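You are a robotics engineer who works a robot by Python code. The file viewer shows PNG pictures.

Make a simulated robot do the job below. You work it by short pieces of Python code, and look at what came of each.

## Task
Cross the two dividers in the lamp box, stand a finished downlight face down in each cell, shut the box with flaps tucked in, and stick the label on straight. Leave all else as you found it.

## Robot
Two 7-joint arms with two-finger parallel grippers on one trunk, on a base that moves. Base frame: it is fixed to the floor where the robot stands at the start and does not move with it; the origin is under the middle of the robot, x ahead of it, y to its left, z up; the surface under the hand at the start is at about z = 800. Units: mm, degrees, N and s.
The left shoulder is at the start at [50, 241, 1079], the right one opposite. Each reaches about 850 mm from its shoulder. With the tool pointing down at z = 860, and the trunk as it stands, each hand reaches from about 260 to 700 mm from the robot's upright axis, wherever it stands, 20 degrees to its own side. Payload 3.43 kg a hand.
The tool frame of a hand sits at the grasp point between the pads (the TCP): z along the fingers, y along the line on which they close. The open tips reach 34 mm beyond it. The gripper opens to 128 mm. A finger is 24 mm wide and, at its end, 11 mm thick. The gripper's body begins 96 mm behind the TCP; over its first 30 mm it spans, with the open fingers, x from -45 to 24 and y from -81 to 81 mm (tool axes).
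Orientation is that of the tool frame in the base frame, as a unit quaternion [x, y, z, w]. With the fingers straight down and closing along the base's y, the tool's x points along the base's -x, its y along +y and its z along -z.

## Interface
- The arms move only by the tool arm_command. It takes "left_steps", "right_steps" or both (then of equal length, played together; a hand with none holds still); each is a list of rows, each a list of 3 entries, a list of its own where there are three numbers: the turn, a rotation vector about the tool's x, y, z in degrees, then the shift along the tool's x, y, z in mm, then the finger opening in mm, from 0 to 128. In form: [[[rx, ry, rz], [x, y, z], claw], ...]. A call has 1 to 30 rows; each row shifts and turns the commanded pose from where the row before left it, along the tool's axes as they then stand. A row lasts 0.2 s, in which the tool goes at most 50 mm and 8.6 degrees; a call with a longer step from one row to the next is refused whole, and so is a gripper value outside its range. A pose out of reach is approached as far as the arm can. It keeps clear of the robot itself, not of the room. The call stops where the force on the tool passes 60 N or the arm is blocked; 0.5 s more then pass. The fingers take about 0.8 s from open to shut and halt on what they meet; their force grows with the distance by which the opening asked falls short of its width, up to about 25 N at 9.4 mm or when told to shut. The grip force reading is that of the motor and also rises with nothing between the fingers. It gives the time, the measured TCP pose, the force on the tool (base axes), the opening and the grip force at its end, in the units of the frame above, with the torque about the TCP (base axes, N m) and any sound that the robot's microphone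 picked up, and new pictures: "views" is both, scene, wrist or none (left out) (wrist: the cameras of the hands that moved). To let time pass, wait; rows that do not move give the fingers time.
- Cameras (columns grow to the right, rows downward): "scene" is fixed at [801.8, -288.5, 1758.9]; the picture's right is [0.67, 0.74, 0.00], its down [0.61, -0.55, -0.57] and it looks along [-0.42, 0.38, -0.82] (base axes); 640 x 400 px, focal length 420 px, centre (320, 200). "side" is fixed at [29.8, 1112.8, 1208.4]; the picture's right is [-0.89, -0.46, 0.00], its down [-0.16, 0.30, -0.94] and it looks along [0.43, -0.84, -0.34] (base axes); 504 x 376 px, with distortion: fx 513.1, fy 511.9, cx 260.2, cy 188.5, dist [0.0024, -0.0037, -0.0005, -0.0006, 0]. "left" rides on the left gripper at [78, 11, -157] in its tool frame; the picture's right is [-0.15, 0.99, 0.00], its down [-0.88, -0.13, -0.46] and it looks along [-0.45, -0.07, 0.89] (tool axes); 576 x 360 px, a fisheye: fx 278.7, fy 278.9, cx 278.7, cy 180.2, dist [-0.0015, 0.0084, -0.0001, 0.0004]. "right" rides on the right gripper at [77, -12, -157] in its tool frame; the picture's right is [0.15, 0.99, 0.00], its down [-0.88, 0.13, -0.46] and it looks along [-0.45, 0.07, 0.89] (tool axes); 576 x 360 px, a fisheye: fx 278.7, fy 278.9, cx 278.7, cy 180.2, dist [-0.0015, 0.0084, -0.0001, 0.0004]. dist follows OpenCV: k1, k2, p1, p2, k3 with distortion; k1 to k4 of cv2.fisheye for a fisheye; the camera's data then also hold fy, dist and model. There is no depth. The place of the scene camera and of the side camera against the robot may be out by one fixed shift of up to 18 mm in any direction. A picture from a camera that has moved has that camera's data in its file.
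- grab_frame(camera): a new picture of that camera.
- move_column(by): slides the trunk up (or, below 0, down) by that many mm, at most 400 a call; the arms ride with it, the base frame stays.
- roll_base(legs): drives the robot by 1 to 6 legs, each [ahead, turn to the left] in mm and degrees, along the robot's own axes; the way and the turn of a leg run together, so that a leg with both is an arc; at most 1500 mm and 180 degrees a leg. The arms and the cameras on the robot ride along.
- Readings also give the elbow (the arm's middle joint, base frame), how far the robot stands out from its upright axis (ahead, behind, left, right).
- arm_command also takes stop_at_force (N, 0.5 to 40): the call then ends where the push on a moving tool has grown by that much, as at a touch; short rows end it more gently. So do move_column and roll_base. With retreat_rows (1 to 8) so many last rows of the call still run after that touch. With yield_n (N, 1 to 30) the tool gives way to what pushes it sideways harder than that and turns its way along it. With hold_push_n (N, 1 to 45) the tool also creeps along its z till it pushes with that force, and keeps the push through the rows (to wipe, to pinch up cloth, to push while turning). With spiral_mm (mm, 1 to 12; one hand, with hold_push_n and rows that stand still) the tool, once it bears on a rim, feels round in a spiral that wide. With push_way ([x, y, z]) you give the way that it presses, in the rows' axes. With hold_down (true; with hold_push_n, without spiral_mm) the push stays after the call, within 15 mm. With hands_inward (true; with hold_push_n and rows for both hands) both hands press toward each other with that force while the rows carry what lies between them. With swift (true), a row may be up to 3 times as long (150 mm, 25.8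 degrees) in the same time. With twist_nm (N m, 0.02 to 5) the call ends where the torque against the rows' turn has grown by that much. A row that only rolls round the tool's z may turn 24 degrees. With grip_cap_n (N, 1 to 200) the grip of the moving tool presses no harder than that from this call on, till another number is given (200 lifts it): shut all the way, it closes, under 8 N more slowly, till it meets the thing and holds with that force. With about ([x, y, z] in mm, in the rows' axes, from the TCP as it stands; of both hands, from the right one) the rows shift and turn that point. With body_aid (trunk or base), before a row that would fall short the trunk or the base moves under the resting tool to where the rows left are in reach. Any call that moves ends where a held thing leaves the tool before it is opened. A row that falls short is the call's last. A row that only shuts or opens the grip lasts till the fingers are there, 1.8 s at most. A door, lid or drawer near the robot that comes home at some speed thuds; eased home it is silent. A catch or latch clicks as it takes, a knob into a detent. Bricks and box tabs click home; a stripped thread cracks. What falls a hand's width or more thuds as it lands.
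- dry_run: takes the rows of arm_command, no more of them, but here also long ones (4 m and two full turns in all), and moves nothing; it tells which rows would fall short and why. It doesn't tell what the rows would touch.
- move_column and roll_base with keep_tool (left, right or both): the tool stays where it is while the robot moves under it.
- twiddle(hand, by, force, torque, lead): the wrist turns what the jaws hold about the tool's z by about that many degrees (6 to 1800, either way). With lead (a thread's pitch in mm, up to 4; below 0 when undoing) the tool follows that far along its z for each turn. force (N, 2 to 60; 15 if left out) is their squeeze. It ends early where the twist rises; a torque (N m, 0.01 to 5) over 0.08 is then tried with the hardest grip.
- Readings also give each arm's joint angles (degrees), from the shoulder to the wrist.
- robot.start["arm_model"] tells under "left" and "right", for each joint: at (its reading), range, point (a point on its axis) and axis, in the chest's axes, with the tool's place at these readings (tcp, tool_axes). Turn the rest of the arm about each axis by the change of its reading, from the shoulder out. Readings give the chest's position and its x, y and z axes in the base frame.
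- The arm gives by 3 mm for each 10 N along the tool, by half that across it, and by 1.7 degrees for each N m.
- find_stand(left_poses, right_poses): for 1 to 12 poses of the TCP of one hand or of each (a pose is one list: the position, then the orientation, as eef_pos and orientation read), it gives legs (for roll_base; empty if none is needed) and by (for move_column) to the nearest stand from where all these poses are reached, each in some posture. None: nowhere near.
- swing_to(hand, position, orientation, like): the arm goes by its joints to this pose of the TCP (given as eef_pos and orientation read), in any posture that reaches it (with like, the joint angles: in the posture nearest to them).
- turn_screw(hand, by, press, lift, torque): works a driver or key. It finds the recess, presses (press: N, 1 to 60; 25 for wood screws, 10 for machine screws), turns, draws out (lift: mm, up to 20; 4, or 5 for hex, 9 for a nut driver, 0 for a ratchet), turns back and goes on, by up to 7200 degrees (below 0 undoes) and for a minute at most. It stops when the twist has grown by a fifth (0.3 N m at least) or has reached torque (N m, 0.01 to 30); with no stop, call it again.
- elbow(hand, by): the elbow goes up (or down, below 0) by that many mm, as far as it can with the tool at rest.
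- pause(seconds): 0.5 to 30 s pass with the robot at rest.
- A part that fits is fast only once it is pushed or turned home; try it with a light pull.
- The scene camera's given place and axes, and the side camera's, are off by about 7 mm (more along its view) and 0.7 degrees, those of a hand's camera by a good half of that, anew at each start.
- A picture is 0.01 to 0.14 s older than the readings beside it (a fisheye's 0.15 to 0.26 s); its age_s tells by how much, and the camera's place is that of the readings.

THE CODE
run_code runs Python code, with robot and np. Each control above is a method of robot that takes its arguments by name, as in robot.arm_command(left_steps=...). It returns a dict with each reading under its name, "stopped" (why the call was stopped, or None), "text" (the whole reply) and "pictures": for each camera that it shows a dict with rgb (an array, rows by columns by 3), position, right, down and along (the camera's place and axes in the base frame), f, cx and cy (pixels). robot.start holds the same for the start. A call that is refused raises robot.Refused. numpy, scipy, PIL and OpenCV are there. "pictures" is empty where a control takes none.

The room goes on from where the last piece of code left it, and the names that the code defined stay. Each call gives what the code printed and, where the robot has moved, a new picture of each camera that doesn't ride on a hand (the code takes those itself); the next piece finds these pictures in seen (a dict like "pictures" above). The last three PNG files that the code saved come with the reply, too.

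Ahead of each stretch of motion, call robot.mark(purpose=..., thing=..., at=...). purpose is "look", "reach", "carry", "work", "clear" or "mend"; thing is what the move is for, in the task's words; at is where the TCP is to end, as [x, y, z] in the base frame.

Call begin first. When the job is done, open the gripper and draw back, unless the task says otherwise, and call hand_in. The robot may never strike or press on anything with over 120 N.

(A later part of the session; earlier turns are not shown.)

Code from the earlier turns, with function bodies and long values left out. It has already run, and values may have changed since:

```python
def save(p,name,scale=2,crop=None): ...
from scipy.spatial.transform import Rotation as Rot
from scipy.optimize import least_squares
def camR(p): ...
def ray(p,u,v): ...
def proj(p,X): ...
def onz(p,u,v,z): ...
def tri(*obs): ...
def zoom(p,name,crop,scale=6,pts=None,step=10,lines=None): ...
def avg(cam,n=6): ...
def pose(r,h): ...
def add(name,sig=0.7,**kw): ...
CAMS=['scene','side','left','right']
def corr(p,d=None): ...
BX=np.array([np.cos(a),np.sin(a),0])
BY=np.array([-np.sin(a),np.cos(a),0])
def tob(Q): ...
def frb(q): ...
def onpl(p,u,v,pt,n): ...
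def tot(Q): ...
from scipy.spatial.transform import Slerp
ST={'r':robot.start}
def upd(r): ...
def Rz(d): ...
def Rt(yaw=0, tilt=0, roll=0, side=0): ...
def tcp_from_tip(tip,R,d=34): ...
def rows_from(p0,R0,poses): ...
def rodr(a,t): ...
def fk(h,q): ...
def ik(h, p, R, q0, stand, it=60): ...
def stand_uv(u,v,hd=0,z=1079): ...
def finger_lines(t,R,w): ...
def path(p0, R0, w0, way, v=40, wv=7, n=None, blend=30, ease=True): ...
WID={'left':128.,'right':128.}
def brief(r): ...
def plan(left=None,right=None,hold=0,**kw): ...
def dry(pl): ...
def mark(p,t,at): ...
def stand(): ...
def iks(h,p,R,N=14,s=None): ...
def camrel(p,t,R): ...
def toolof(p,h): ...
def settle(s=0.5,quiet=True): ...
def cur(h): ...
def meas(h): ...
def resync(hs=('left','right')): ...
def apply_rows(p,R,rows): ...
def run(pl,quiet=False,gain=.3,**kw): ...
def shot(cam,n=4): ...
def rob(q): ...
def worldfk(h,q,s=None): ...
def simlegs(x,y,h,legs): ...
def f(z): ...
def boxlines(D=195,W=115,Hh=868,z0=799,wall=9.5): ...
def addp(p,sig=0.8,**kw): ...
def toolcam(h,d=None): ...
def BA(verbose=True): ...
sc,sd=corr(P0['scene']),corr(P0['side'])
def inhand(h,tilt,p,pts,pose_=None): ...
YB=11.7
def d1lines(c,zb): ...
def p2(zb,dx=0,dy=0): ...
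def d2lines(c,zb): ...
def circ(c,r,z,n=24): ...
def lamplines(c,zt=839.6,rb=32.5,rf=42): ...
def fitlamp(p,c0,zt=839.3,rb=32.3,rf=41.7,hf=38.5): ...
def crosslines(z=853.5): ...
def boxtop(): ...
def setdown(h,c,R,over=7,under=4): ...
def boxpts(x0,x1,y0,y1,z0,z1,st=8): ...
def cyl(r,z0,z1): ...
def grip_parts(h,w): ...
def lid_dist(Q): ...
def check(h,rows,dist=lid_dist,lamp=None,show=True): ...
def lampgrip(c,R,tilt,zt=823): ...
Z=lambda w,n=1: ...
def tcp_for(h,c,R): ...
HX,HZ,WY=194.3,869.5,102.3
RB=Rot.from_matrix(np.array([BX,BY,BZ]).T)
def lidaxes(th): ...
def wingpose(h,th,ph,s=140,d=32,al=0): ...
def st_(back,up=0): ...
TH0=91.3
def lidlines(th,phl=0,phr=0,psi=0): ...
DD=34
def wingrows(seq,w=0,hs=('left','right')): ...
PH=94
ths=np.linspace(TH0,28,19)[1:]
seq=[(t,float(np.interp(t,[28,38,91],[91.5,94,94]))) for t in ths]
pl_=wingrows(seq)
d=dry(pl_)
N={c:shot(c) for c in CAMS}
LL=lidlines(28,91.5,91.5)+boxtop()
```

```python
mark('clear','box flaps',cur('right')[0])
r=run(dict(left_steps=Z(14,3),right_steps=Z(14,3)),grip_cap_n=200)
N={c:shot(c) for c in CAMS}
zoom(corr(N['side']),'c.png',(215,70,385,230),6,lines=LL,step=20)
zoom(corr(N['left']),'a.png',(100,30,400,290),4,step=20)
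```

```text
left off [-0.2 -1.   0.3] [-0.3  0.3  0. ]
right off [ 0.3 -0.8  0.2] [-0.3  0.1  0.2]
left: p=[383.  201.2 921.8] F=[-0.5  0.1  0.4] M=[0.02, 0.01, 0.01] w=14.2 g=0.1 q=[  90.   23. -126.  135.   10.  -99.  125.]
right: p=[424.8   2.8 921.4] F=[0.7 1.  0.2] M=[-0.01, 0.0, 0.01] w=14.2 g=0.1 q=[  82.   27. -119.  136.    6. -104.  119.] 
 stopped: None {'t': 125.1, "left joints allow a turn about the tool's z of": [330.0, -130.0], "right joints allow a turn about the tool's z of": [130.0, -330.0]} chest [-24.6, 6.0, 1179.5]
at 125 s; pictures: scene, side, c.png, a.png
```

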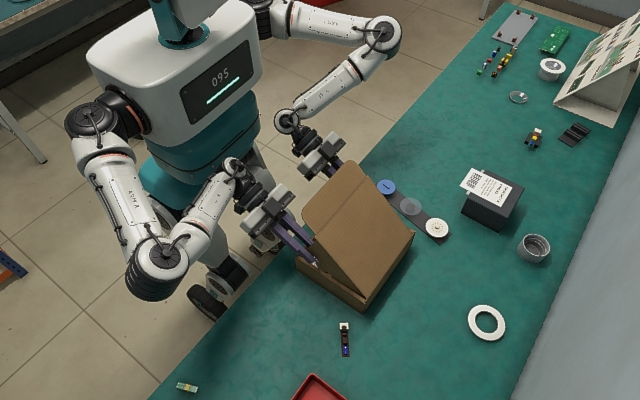

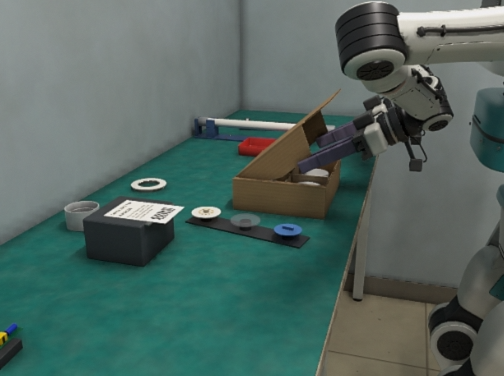

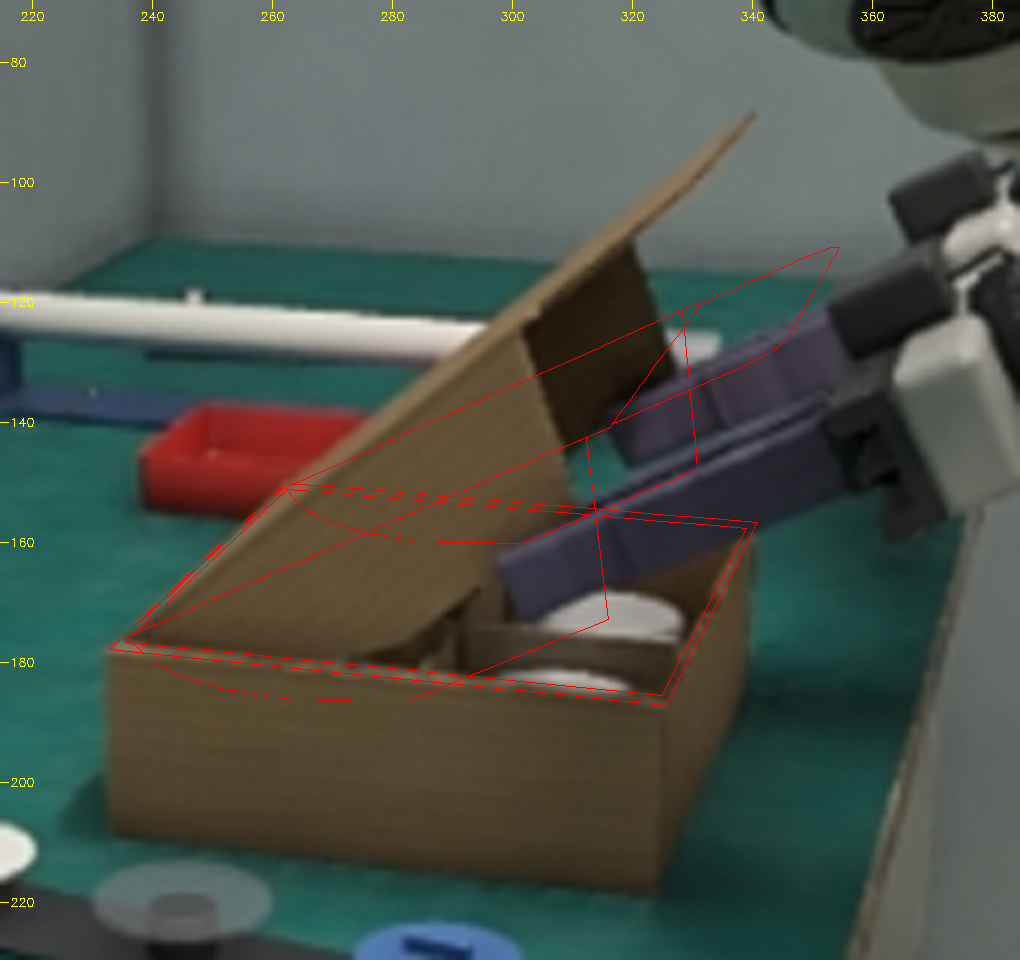

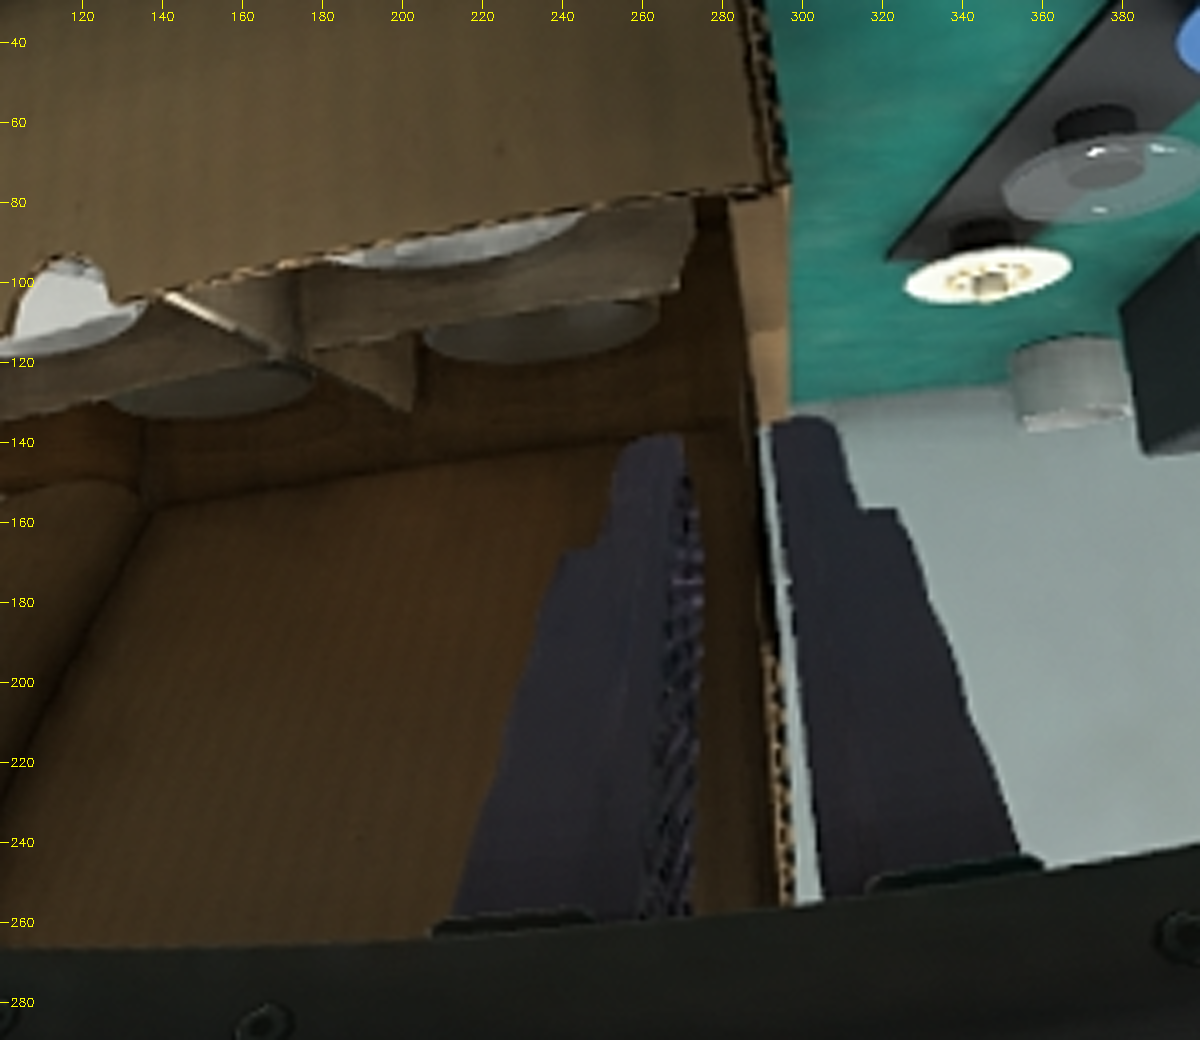

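```python
def lid_from_side(p,u,v): 
    Q=tob(onpl(p,u,v,frb([0,WY+1,0]),BY));return Q,np.degrees(np.arctan2(Q[2]-HZ,HX-Q[0]))
print(lid_from_side(sd,301.5,123))
mark('clear','box flaps',cur('right')[0]-100*BX)
r=upd(robot.roll_base(legs=[[-100,0]]));brief(r)
settle();resync();print(stand(),tob([*stand()[:2],0]))
N={c:shot(c) for c in CAMS}
LL=lidlines(41,89,89)+boxtop()
zoom(corr(N['side']),'c.png',(215,70,385,230),6,lines=LL,step=20)
zoom(corr(N['scene']),'b.png',(270,150,440,325),6,lines=LL,step=20)
zoom(corr(N['left']),'a.png',(60,30,400,290),3,lines=LL,step=20)
```

```text
(array([ 55.6, 103.3, 993. ]), np.float64(41.69572737639204))
left: p=[286.3 178.7 921.9] F=[ 0.4 -0.3  0.1] M=[0.0, 0.02, -0.04] w=14.2 g=0.1 q=[  90.   23. -126.  135.   10.  -99.  125.]
right: p=[329.  -19.7 921.7] F=[ 0.1 -0.6  0.2] M=[-0.02, -0.03, 0.02] w=14.2 g=0.1 q=[  82.   27. -119.  135.    6. -104.  119.] 
 stopped: None {'t': 126.5} chest [-118.1, -17.9, 1178.1]
(-118.0, -17.8, np.float64(13.549885116896075), 1178.1) [-510.8  -12.7    0. ]
at 127 s; pictures: scene, side, c.png, b.png, a.png
```

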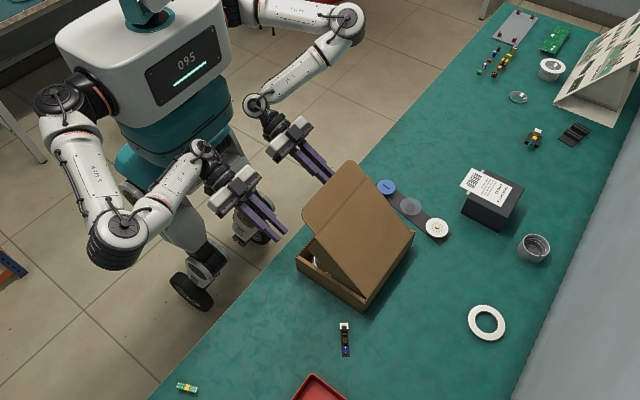

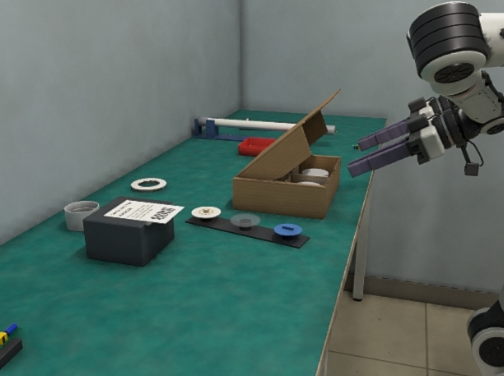

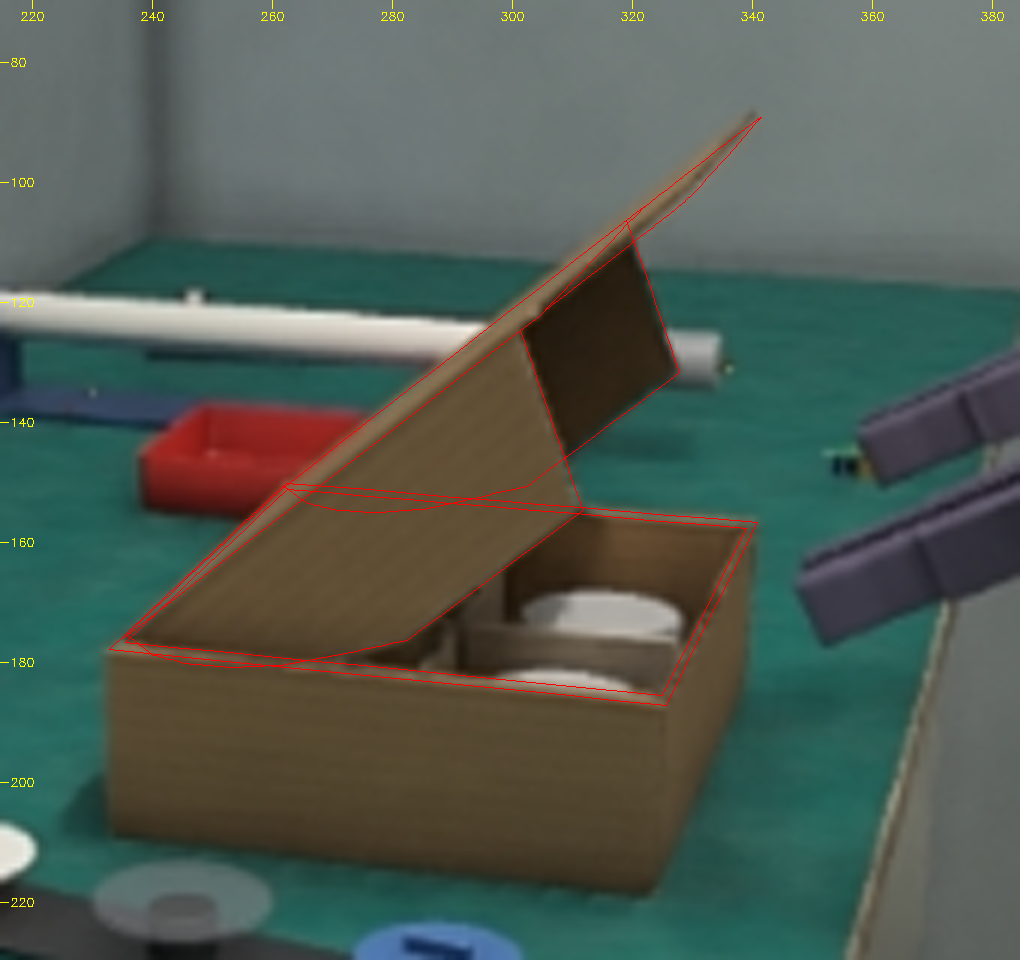

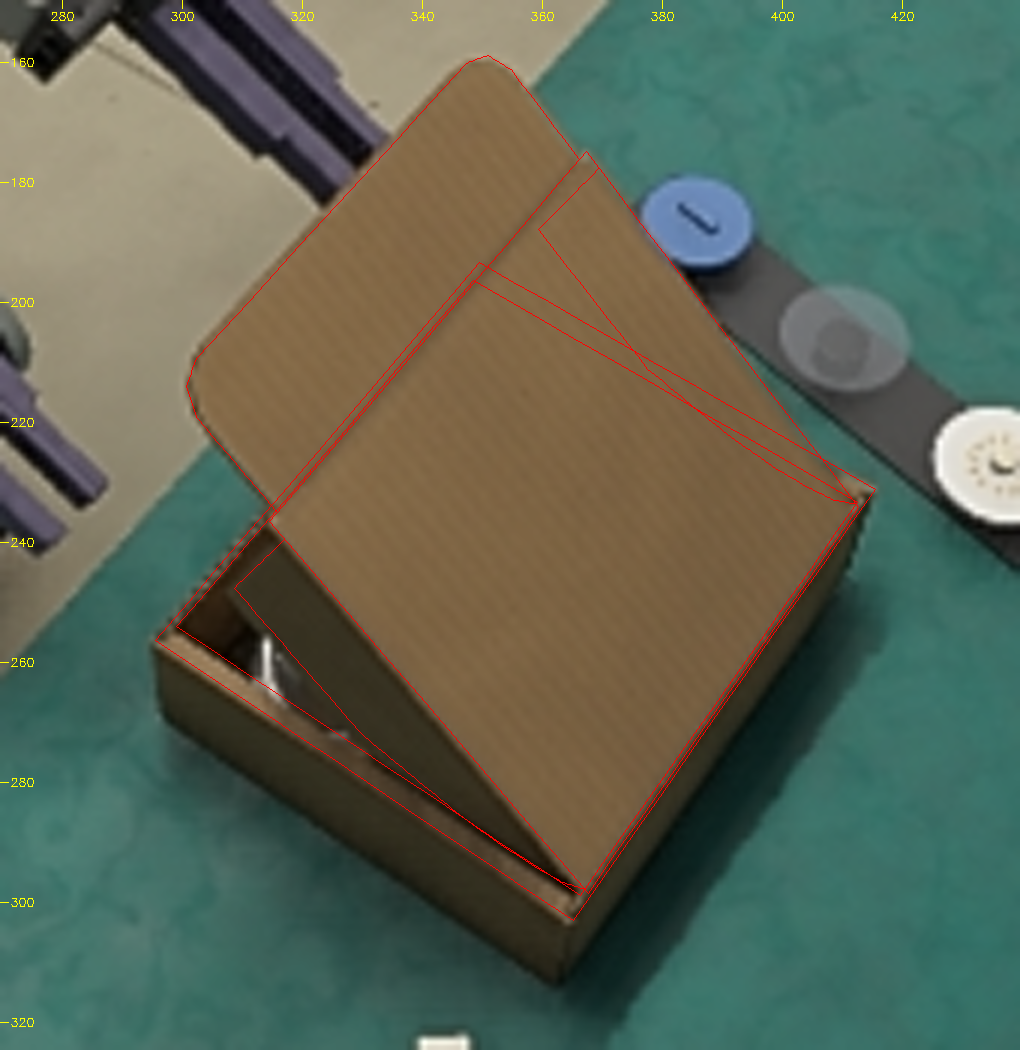

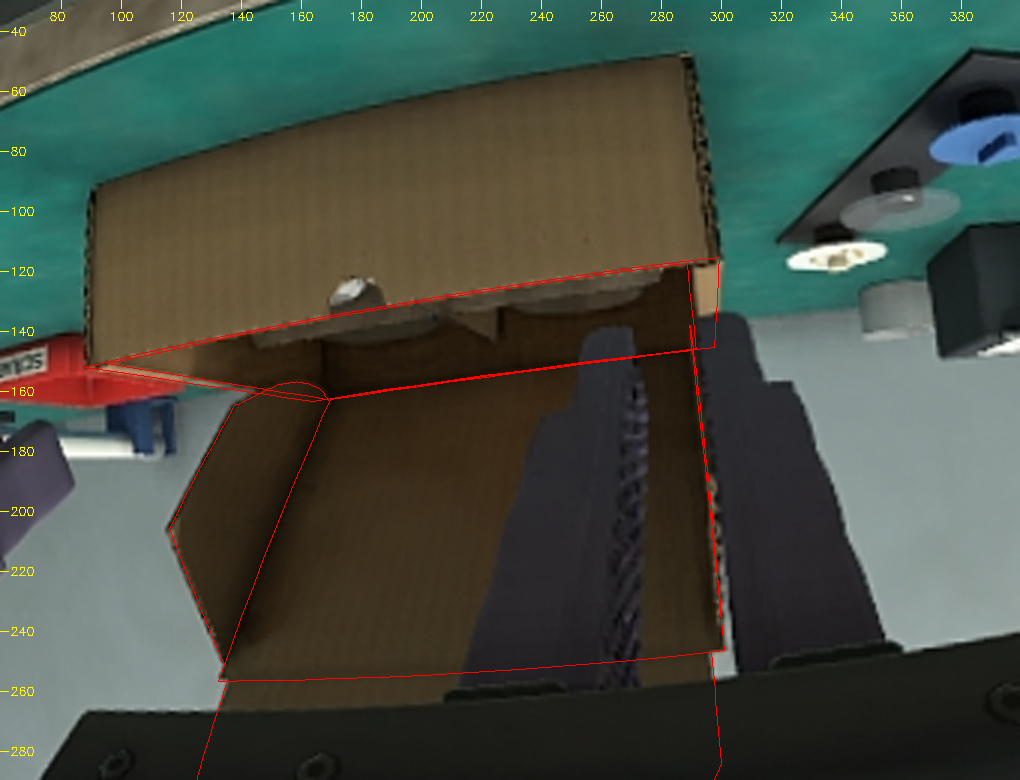

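```python
HZ=870.0;LL_=190.8
def flapaxes(th,psi):
    es,en=lidaxes(th);p=np.radians(psi);ef=np.cos(p)*es+np.sin(p)*en;nout=np.sin(p)*es-np.cos(p)*en
    return np.array([HX,0,HZ])+LL_*es,ef,nout
def flappose(th,psi,y=-70,d=46):
    c,ef,no=flapaxes(th,psi);z=np.array([0,1.,0]);x=-ef;R=RB*Rot.from_matrix(np.array([x,np.cross(z,x),z]).T)
    return tcp_from_tip(frb(c+d*ef+[0,y,0]),R),R
RP=Rt(YB,60)
def pushpose(th,psi,gap=0,d=27,y=0):
    c,ef,no=flapaxes(th,psi);Q=frb(c+d*ef+(1.5+gap)*no+[0,y,0]);return Q-RP.apply([-12,0,34]),RP
TH1=41.2
tr_,Rr_=cur('right')
pre=flappose(TH1,0,y=-122)
mid=(frb([-35,-175,985]),Slerp([0,1],Rot.concatenate([Rr_,pre[1]]))(0.6))
WID['right']=14;WID['left']=14
pl_=plan(right=[(*mid,26),(*pre,26)],hold=1);d=dry(pl_)
seq=[(*mid,26),(*pre,26),(*flappose(TH1,0),26)]+[(*flappose(np.interp(p,[0,94],[TH1,22]),p),3) for p in np.linspace(0,94,8)[1:]]+[(*flappose(22,94,y=-125),8)]
d=dry(dict(right_steps=rows_from(*cur('right'),seq)))
q=np.array(ST['r']['right_joint angles'])
for p,R,w in seq: q,e,pts=ik('right',p,R,q,stand(),it=40);print(q.round(),round(e),tob(pts[3]))
seqL=[(*pushpose(22,94,gap=40),0),(*pushpose(22,107),0),(*pushpose(15.5,107),0)]
d=dry(dict(left_steps=rows_from(*cur('left'),seqL)))
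```

```text
dry 19 rows: right hand would fall short: row 15, 16, 17 (row 15: joint 3, 7 at its end (1 is at the shoulder); short by 8.0 mm and 6.0 degrees; another posture of the arm reaches the last pose; with body_aid the robot looks for a place from which the rows are in reach)
dry 11 rows: every row is in reach
[  80.   76. -119.  118. -114.  -31.  158.] 0 [-352.5 -544.9 1152.6]
[ 104.   41. -146.   74. -138.  -78.  171.] 53 [-209.8 -440.9 1219.6]
[ 104.   37. -146.   78. -133.  -72.  171.] 33 [-195.7 -420.  1224.3]
[  97.   43. -136.   79. -144.  -67.  162.] 0 [-209.6 -444.6 1193. ]
[  93.   44. -132.   80. -147.  -65.  145.] 0 [-214.1 -450.7 1175.2]
[  89.   44. -131.   79. -148.  -65.  127.] 0 [-213.8 -449.7 1161.3]
[  86.   43. -130.   76. -148.  -66.  109.] 0 [-210.9 -444.4 1148.3]
[  83.   41. -130.   73. -147.  -68.   92.] 0 [-206.5 -436.3 1135.2]
[  80.   39. -130.   68. -147.  -70.   75.] 0 [-201.7 -426.  1122.2]
[  78.   36. -129.   62. -146.  -73.   59.] 0 [-197.  -414.1 1109.5]
[  77.   40. -130.   57. -148.  -80.   61.] 0 [-208.1 -430.2 1108.8]
dry 3 rows: every row is in reach
at 127 s; pictures: scene, side
```

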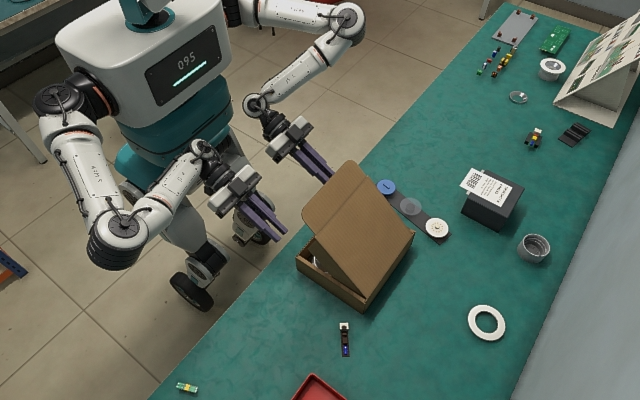

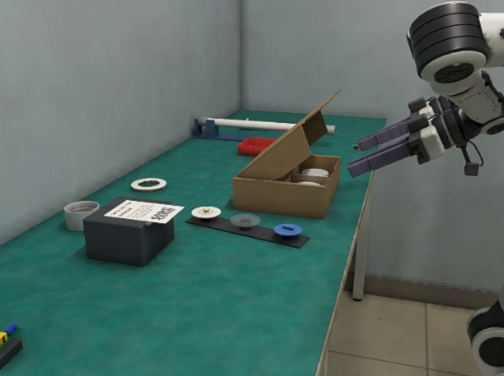

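```python
for q,e in sorted(iks('right',*pre,N=30),key=lambda t:t[1][2]): print(q.round(),tob(e).round())
for midp,fr in[([-35,-175,985],.6),([-40,-175,985],.8),([-60,-170,1000],.5),([-30,-200,950],.6),([-50,-170,1030],.7)]:
    mid=(frb(midp),Slerp([0,1],Rot.concatenate([Rr_,pre[1]]))(fr))
    print(midp,fr);d=dry(plan(right=[(*mid,26),(*pre,26)],hold=1))
```

```text
[  34.   28.   -9.   74.  119.  -89. -123.] [-278. -390.  962.]
[  34.   28.   -9.   74.  119.  -89. -123.] [-278. -390.  962.]
[  34.   28.   -9.   74.  119.  -89. -123.] [-278. -390.  962.]
[  34.   28.   -9.   74.  119.  -89. -123.] [-278. -390.  962.]
[  39.   40.  -29.   74.  137.  -78. -131.] [-280. -438. 1000.]
[ 42.  43. -36.  74. -37.  76.  46.] [-279. -450. 1014.]
[ 43.  45. -39.  74. -34.  75.  44.] [-278. -456. 1022.]
[ 43.  45. -40.  74. -34.  75.  44.] [-278. -456. 1022.]
[ 45.  46. -43.  74. -32.  74.  43.] [-277. -460. 1029.]
[ 45.  46. -44.  74. -31.  73.  42.] [-276. -461. 1031.]
[ 47.  47. -46.  74. -29.  73.  41.] [-276. -464. 1036.]
[ 55.  51. -61.  74. -18.  70.  35.] [-270. -476. 1065.]
[ 60.  52. -70.  74. -12.  69.  31.] [-266. -480. 1081.]
[ 65.  53. -79.  74.  -6.  69.  27.] [-262. -483. 1097.]
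[ 67.  53. -82.  74.  -5.  69.  26.] [-260. -483. 1102.]
[ 69.  54. -85.  74.  -2.  68.  25.] [-258. -484. 1108.]
[  91.   50. -121.   74. -159.  -71. -170.] [-235. -473. 1170.]
[  91.   50. -121.   74. -159.  -71. -170.] [-235. -473. 1170.]
[-35, -175, 985] 0.6
dry 19 rows: right hand would fall short: row 15, 16, 17 (row 15: joint 3, 7 at its end (1 is at the shoulder); short by 8.0 mm and 6.0 degrees; another posture of the arm reaches the last pose; with body_aid the robot looks for a place from which the rows are in reach)
[-40, -175, 985] 0.8
dry 19 rows: right hand would fall short: row 16, 17, 18 (row 16: joint 3, 7 at its end (1 is at the shoulder); short by 16.0 mm and 7.0 degrees; another posture of the arm reaches the last pose; with body_aid the robot looks for a place from which the rows are in reach)
[-60, -170, 1000] 0.5
dry 19 rows: every row is in reach
[-30, -200, 950] 0.6
dry 19 rows: right hand would fall short: row 15, 16, 17 (row 15: joint 3, 7 at its end (1 is at the shoulder); short by 8.0 mm and 4.0 degrees; another posture of the arm reaches the last pose; with body_aid the robot looks for a place from which the rows are in reach)
[-50, -170, 1030] 0.7
dry 19 rows: right hand would fall short: row 14, 15, 16, 17 (row 14: joint 3, 7 at its end (1 is at the shoulder); short by 4.0 mm and 3.0 degrees; another posture of the arm reaches the last pose; with body_aid the robot looks for a place from which the rows are in reach)
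at 127 s; pictures: scene, side
```

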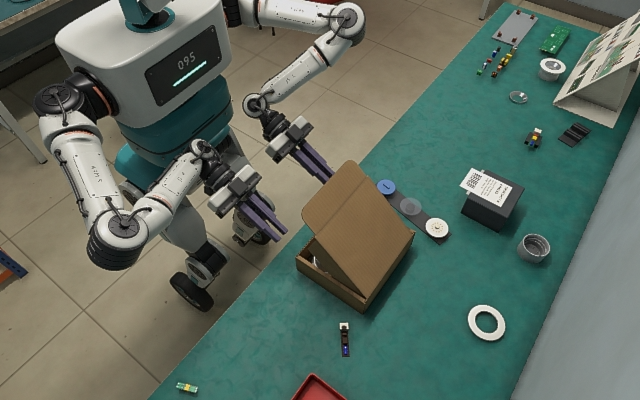

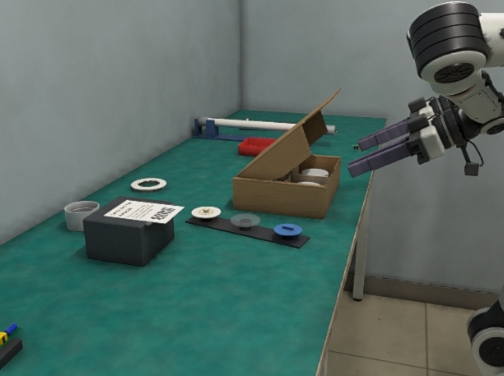

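```python
def lidcloud(th,psi=0,ph=89):
    es,en=lidaxes(th);H0=np.array([HX,0,HZ]);ey=np.array([0,1.,0]);P=[]
    for s in np.arange(0,192,8):
        for y in np.arange(-104,105,8): P.append(H0+s*es+y*ey)
        dm=np.interp(s,[2,5,13.6,25.5,43,63,84,162,183],[0,11,21,31,42,51,60,60,0])
        for d in np.arange(0,dm+.1,6):
            for sg in(1,-1): P.append(H0+s*es+d*en+sg*WY*ey)
    c,ef,no=flapaxes(th,psi)
    for d in np.arange(0,61,6):
        for y in np.linspace(-97.7,97.7,26): P.append(c+d*ef+y*ey)
    return frb(np.vstack([P,boxpts(0,196,-114.3,114.3,800,869)]))
from scipy.spatial import cKDTree
def distf(P):
    T=cKDTree(P);return lambda Q:np.minimum(T.query(Q)[0],np.where(tob(Q)[:,0]>-70,Q[:,2]-800,999))
df=distf(lidcloud(TH1))
qr=np.array(ST['r']['right_joint angles'])
pre2=flappose(TH1,0,y=-150)
q1,e,pts=ik('right',*pre2,[72,54,-90,74,2,68,22],stand());print(q1,e)
sq=[]
for f in np.linspace(0,1,13):
    t,R,pts=worldfk('right',qr+f*(q1-qr));sq.append((t,R,20))
    print(tob(t+R.apply([0,0,34])),{k:round(df(t+R.apply(v)).min()) for k,v in grip_parts('right',20).items()},tob(pts[3]))
```

```text
[ 63.6  54.7 -76.5  70.6  -7.6  73.2  28. ] 2.794564443389045e-13
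[ -42.7 -105.3  904.7] {'fing': 54, 'body': 148, 'cam': 242} [-170.1 -369.7 1126.6]
[-18.8 -66.3 889.9] {'fing': 24, 'body': 120, 'cam': 210} [-175.9 -380.5 1121.3]
[  4.6 -32.1 884.6] {'fing': 5, 'body': 93, 'cam': 175} [-182.2 -391.3 1116.5]
[ 26.8  -4.6 887.5] {'fing': 7, 'body': 69, 'cam': 138} [-189.  -401.9 1112. ]
[ 46.8  14.6 896.9] {'fing': 16, 'body': 42, 'cam': 103} [-196.3 -412.4 1108. ]
[ 63.3  24.7 911.1] {'fing': 31, 'body': 17, 'cam': 71} [-204.  -422.7 1104.5]
[ 75.3  25.2 928.2] {'fing': 13, 'body': 3, 'cam': 54} [-212.2 -432.8 1101.6]
[ 81.9  16.3 946.7] {'fing': 1, 'body': 3, 'cam': 55} [-220.7 -442.7 1099.1]
[ 82.4  -1.8 965.2] {'fing': 1, 'body': 6, 'cam': 81} [-229.6 -452.3 1097.2]
[ 76.2 -28.3 982.8] {'fing': 1, 'body': 41, 'cam': 106} [-238.9 -461.7 1095.9]
[ 63.1 -62.4 998.8] {'fing': 1, 'body': 85, 'cam': 118} [-248.5 -470.8 1095.2]
[  43.  -103.3 1013.2] {'fing': 4, 'body': 132, 'cam': 132} [-258.3 -479.5 1095.1]
[  16.1 -150.  1026. ] {'fing': 53, 'body': 154, 'cam': 149} [-268.4 -488.  1095.7]
at 127 s; pictures: none, as the robot has not moved
```

```python
q1,e,pts=ik('right',*pre,[70,54,-85,74,-2,68,25],stand())
t0,R0_,_=worldfk('right',qr);tipA=tob(t0+R0_.apply([0,0,34]));tipB=tob(pre[0]+pre[1].apply([0,0,34]));tipM=np.array([-70,-190,950.])
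def design(n):
    out=[];qp=qr[:4].copy()
    for f in np.linspace(0,1,n+1)[1:]:
        ql_=qr+f*(q1-qr);tip=(1-f)**2*tipA+2*f*(1-f)*tipM+f*f*tipB
        def res(x):
            t,R,_=worldfk('right',np.r_[x,ql_[4:]]);return np.r_[tob(t+R.apply([0,0,34]))-tip,0.3*(x-ql_[:4]),0.2*(x-qp)]
        qp=least_squares(res,qp,bounds=([-60,-20,-140,5],[165,140,140,141])).x;q=np.r_[qp,ql_[4:]]
        t,R,pts=worldfk('right',q);out.append((t,R,26,q))
    return out
D=design(20)
dp=pre[0]-D[-1][0];dR=D[-1][1].inv()*pre[1];dp0=tr_-t0;dR0=R0_.inv()*Rr_
sq=[]
for i,(t,R,w,q) in enumerate(D):
    f=(i+1)/len(D);t=t+f*dp+(1-f)*dp0;R=R*Rot.from_rotvec(f*dR.as_rotvec()+(1-f)*dR0.as_rotvec());sq.append((t,R,w))
    print(q.round(),tob(t+R.apply([0,0,34])),{k:round(df(t+R.apply(v)).min()) for k,v in grip_parts('right',26).items()})
rows=rows_from(*cur('right'),sq)
print([round(np.linalg.norm(r_[0]),1) for r_ in rows])
d=dry(dict(right_steps=rows))
rest=[(*flappose(TH1,0),26)]+[(*flappose(np.interp(p,[0,94],[TH1,22]),p),3) for p in np.linspace(0,94,8)[1:]]+[(*flappose(22,94,y=-125),8)]
d=dry(dict(right_steps=rows_from(*cur('right'),sq+rest)))
```

```text
[  83.   35. -118.  139.    5.  -95.  115.] [ -45.7 -112.9  909.9] {'fing': 60, 'body': 146, 'cam': 248}
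[  84.   42. -117.  141.    4.  -86.  110.] [ -43.2 -118.8  911.7] {'fing': 60, 'body': 141, 'cam': 247}
[  83.   49. -116.  141.    3.  -78.  106.] [ -37.4 -123.2  912.1] {'fing': 57, 'body': 136, 'cam': 243}
[  82.   55. -114.  141.    3.  -69.  101.] [ -33.9 -127.9  914.6] {'fing': 57, 'body': 135, 'cam': 242}
[  81.   61. -112.  141.    2.  -61.   97.] [ -32.7 -132.7  919.2] {'fing': 60, 'body': 139, 'cam': 244}
[  79.   66. -109.  141.    1.  -52.   92.] [ -33.8 -137.6  925.7] {'fing': 67, 'body': 145, 'cam': 248}
[  77.   72. -107.  141.    0.  -43.   88.] [ -37.4 -142.4  934.1] {'fing': 77, 'body': 155, 'cam': 256}
[  75.   77. -105.  141.   -0.  -35.   83.] [ -43.4 -147.1  944.3] {'fing': 88, 'body': 168, 'cam': 265}
[  73.   80. -102.  139.   -1.  -26.   79.] [ -43.7 -149.8  951.5] {'fing': 92, 'body': 175, 'cam': 268}
[  72.   82. -100.  136.   -2.  -17.   74.] [ -41.  -151.   957.5] {'fing': 91, 'body': 178, 'cam': 267}
[ 70.  83. -98. 133.  -3.  -9.  70.] [ -37.7 -151.5  963.6] {'fing': 88, 'body': 180, 'cam': 264}
[ 69.  83. -95. 129.  -3.  -0.  65.] [ -33.9 -151.2  969.9] {'fing': 81, 'body': 180, 'cam': 261}
[ 68.  82. -93. 124.  -4.   8.  61.] [ -29.5 -150.2  976.3] {'fing': 73, 'body': 180, 'cam': 257}
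[ 67.  80. -91. 119.  -5.  17.  56.] [ -24.7 -148.4  983. ] {'fing': 65, 'body': 178, 'cam': 139}
[ 66.  78. -88. 113.  -6.  26.  52.] [ -19.2 -145.9  989.8] {'fing': 57, 'body': 175, 'cam': 132}
[ 65.  74. -86. 106.  -6.  34.  47.] [ -13.2 -142.6  996.7] {'fing': 49, 'body': 172, 'cam': 132}
[ 65.  70. -83.  99.  -7.  43.  43.] [  -6.7 -138.6 1003.8] {'fing': 42, 'body': 168, 'cam': 136}
[ 64.  65. -81.  91.  -8.  52.  38.] [   0.3 -133.8 1011. ] {'fing': 35, 'body': 158, 'cam': 140}
[ 63.  59. -78.  83.  -8.  60.  34.] [   8.  -128.3 1018.4] {'fing': 30, 'body': 156, 'cam': 144}
[ 63.  53. -76.  74.  -9.  69.  29.] [  16.1 -122.  1026. ] {'fing': 28, 'body': 151, 'cam': 149}
[np.float64(5.4), np.float64(4.1), np.float64(3.6), np.float64(3.7), np.float64(3.9), np.float64(4.3), np.float64(4.7), np.float64(5.2), np.float64(5.8), np.float64(6.5), np.float64(7.0), np.float64(7.4), np.float64(7.7), np.float64(7.9), np.float64(8.0), np.float64(8.1), np.float64(8.1), np.float64(8.0), np.float64(7.9), np.float64(7.7)]
dry 20 rows: every row is in reach
dry 29 rows: every row is in reach
at 127 s; pictures: scene, side
```

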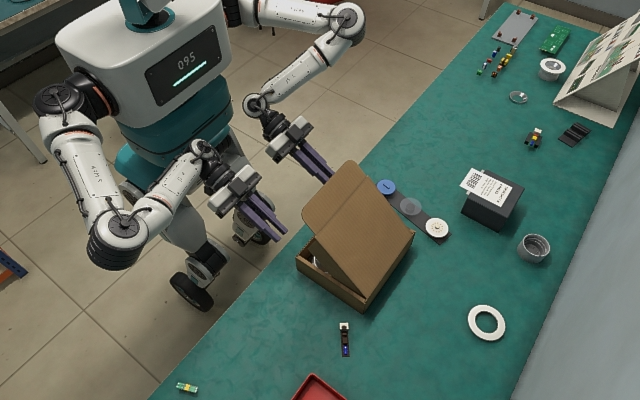

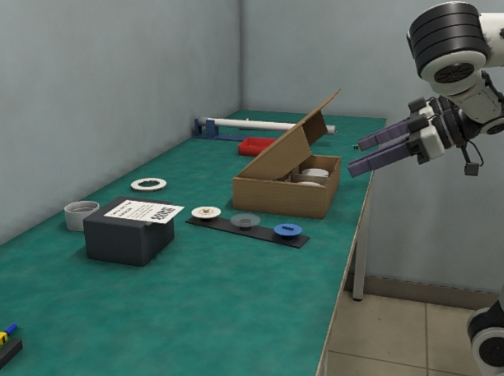

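```python
mark('reach','front flap',pre[0])
r=run(dict(right_steps=rows+Z(26,2)))
N={c:shot(c) for c in CAMS}
LL=lidlines(TH1,89,89)+boxtop()
zoom(corr(N['right']),'a.png',(130,0,430,290),3,lines=LL,step=20)
zoom(corr(N['left']),'b.png',(0,100,340,330),3,lines=LL,step=20)
```

```text
right off [-0.6 -0.3 -0.5] [ 0.1 -0.1 -0.1]
left: p=[286.  178.8 921.6] F=[ 0.7  0.6 -1.3] M=[-0.01, 0.0, 0.02] w=14.2 g=0.1 q=[  90.   23. -126.  135.   10.  -99.  125.]
right: p=[ 426.4  -51.6 1025.5] F=[ 1.  -0.6 -0.7] M=[0.03, 0.01, 0.01] w=26.6 g=0.1 q=[ 45.  46. -42.  73. -32.  74.  43.] 
 stopped: None {'t': 132.4, "right joints allow a turn about the tool's z of": [150.0, -230.0]} chest [-118.3, -17.8, 1177.6]
at 132 s; pictures: scene, side, a.png, b.png
```

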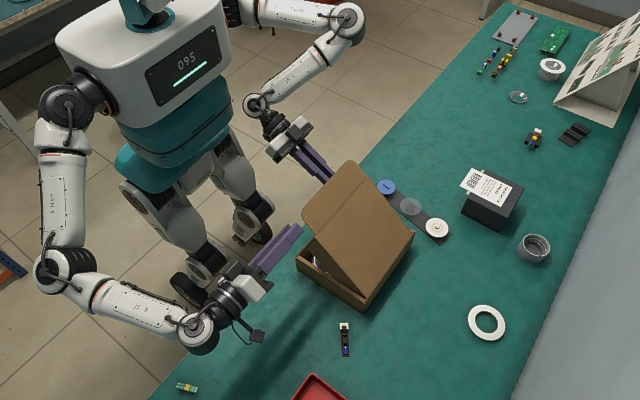

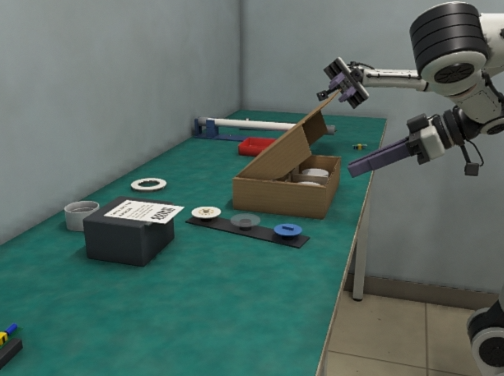

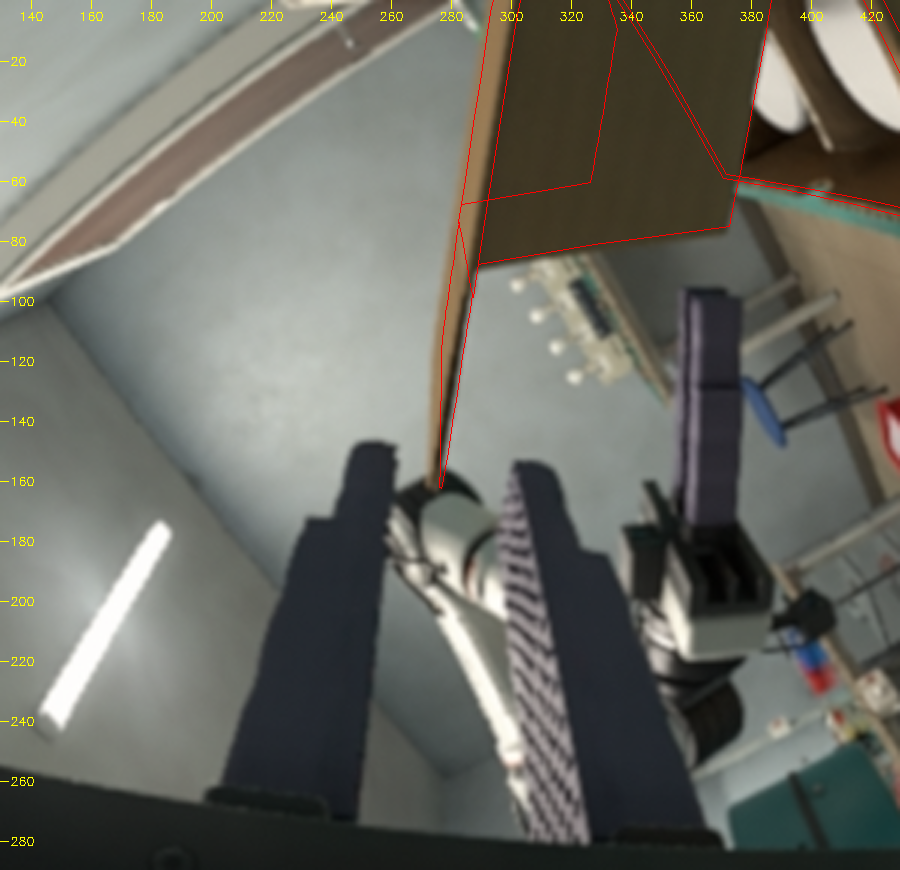

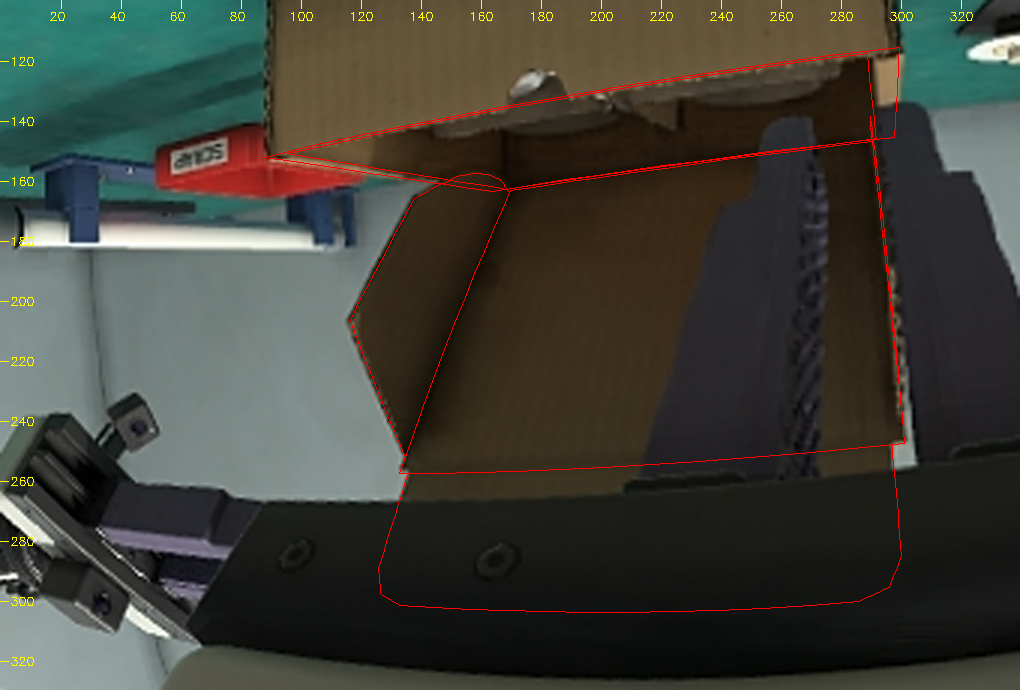

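```python
TH1=41.4
mark('reach','front flap',flappose(TH1,0)[0])
pl_=plan(right=[(*flappose(TH1,0),20)],v=22)
r=run(pl_,quiet=True)
r=run(dict(right_steps=Z(0,1)),grip_cap_n=14)
PS=92
seq=[(np.interp(p,[0,PS],[TH1,22]),p) for p in np.linspace(0,PS,17)[1:]]
rr=rows_from(*cur('right'),[(*flappose(t,p),0) for t,p in seq])
stby=frb([-42,5,912])-RP.apply([-12,0,34])
ll=plan(left=[(stby,RP,0)],n=len(rr))['left_steps']
pl_=dict(left_steps=ll,right_steps=rr);d=dry(pl_);assert 'every row' in d['text']
mark('work','front flap',flappose(22,PS)[0])
r=run(pl_,stop_at_force=12)
r=settle(quiet=False)
N={c:shot(c) for c in CAMS}
LL=lidlines(22,89,89,PS)+boxtop()
zoom(corr(N['right']),'a.png',(130,0,430,290),3,lines=LL,step=20)
zoom(corr(N['left']),'b.png',(100,30,460,290),3,lines=LL,step=20)
zoom(corr(N['side']),'c.png',(225,100,385,230),6,lines=LL,step=20)
```

```text
right off [0.1 1.  1.3] [-0.  -0.1  0. ]
left: p=[286.1 178.8 921.7] F=[0.1 0.1 1.1] M=[0.0, 0.0, 0.0] w=14.2 g=0.2 q=[  90.   23. -126.  135.   10.  -99.  125.]
right: p=[ 417.2    1.2 1028.4] F=[ 0.1 -0.4 -0.2] M=[0.06, 0.03, -0.04] w=2.1 g=14.9 q=[ 46.  42. -44.  77. -35.  67.  45.] 
 stopped: None {'t': 134.8, "right joints allow a turn about the tool's z of": [170.0, -230.0]} chest [-118.1, -17.9, 1177.6]
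dry 16 rows: every row is in reach
left off [ 0.9 -1.3  1.7] [ 0.1 -0.1 -0. ]
right off [ 0.7 -0.9 -0.7] [-0.   0.1  0.2]
left: p=[303.6  86.1 920.3] F=[0. 0. 0.] M=[0.01, -0.02, 0.0] w=0.0 g=19.0 q=[  85.    7. -116.  123.   19. -103.  122.]
right: p=[403.   -4.2 897.5] F=[-0.3  2.8  0.7] M=[0.05, 0.21, 0.18] w=2.2 g=14.9 q=[ 31.  27. -26.  62. -53.  80. -76.] 
 stopped: None {'t': 140.8, "left joints allow a turn about the tool's z of": [110.0, -120.0], "right joints allow a turn about the tool's z of": [270.0, -100.0]} chest [-118.2, -17.7, 1178.2]
left: p=[303.5  86.2 920.3] F=[ 0.  -0.5  0.2] M=[0.02, 0.06, 0.01] w=0.0 g=18.9 q=[  85.    7. -116.  123.   19. -103.  122.]
right: p=[403.   -4.2 897.4] F=[-1.6  2.7  0.2] M=[0.08, 0.16, 0.13] w=2.2 g=14.9 q=[ 31.  27. -26.  62. -53.  80. -76.] 
 stopped: None {'t': 141.3} chest [-118.2, -17.6, 1178.2]
at 141 s; pictures: scene, side, a.png, b.png, c.png
```

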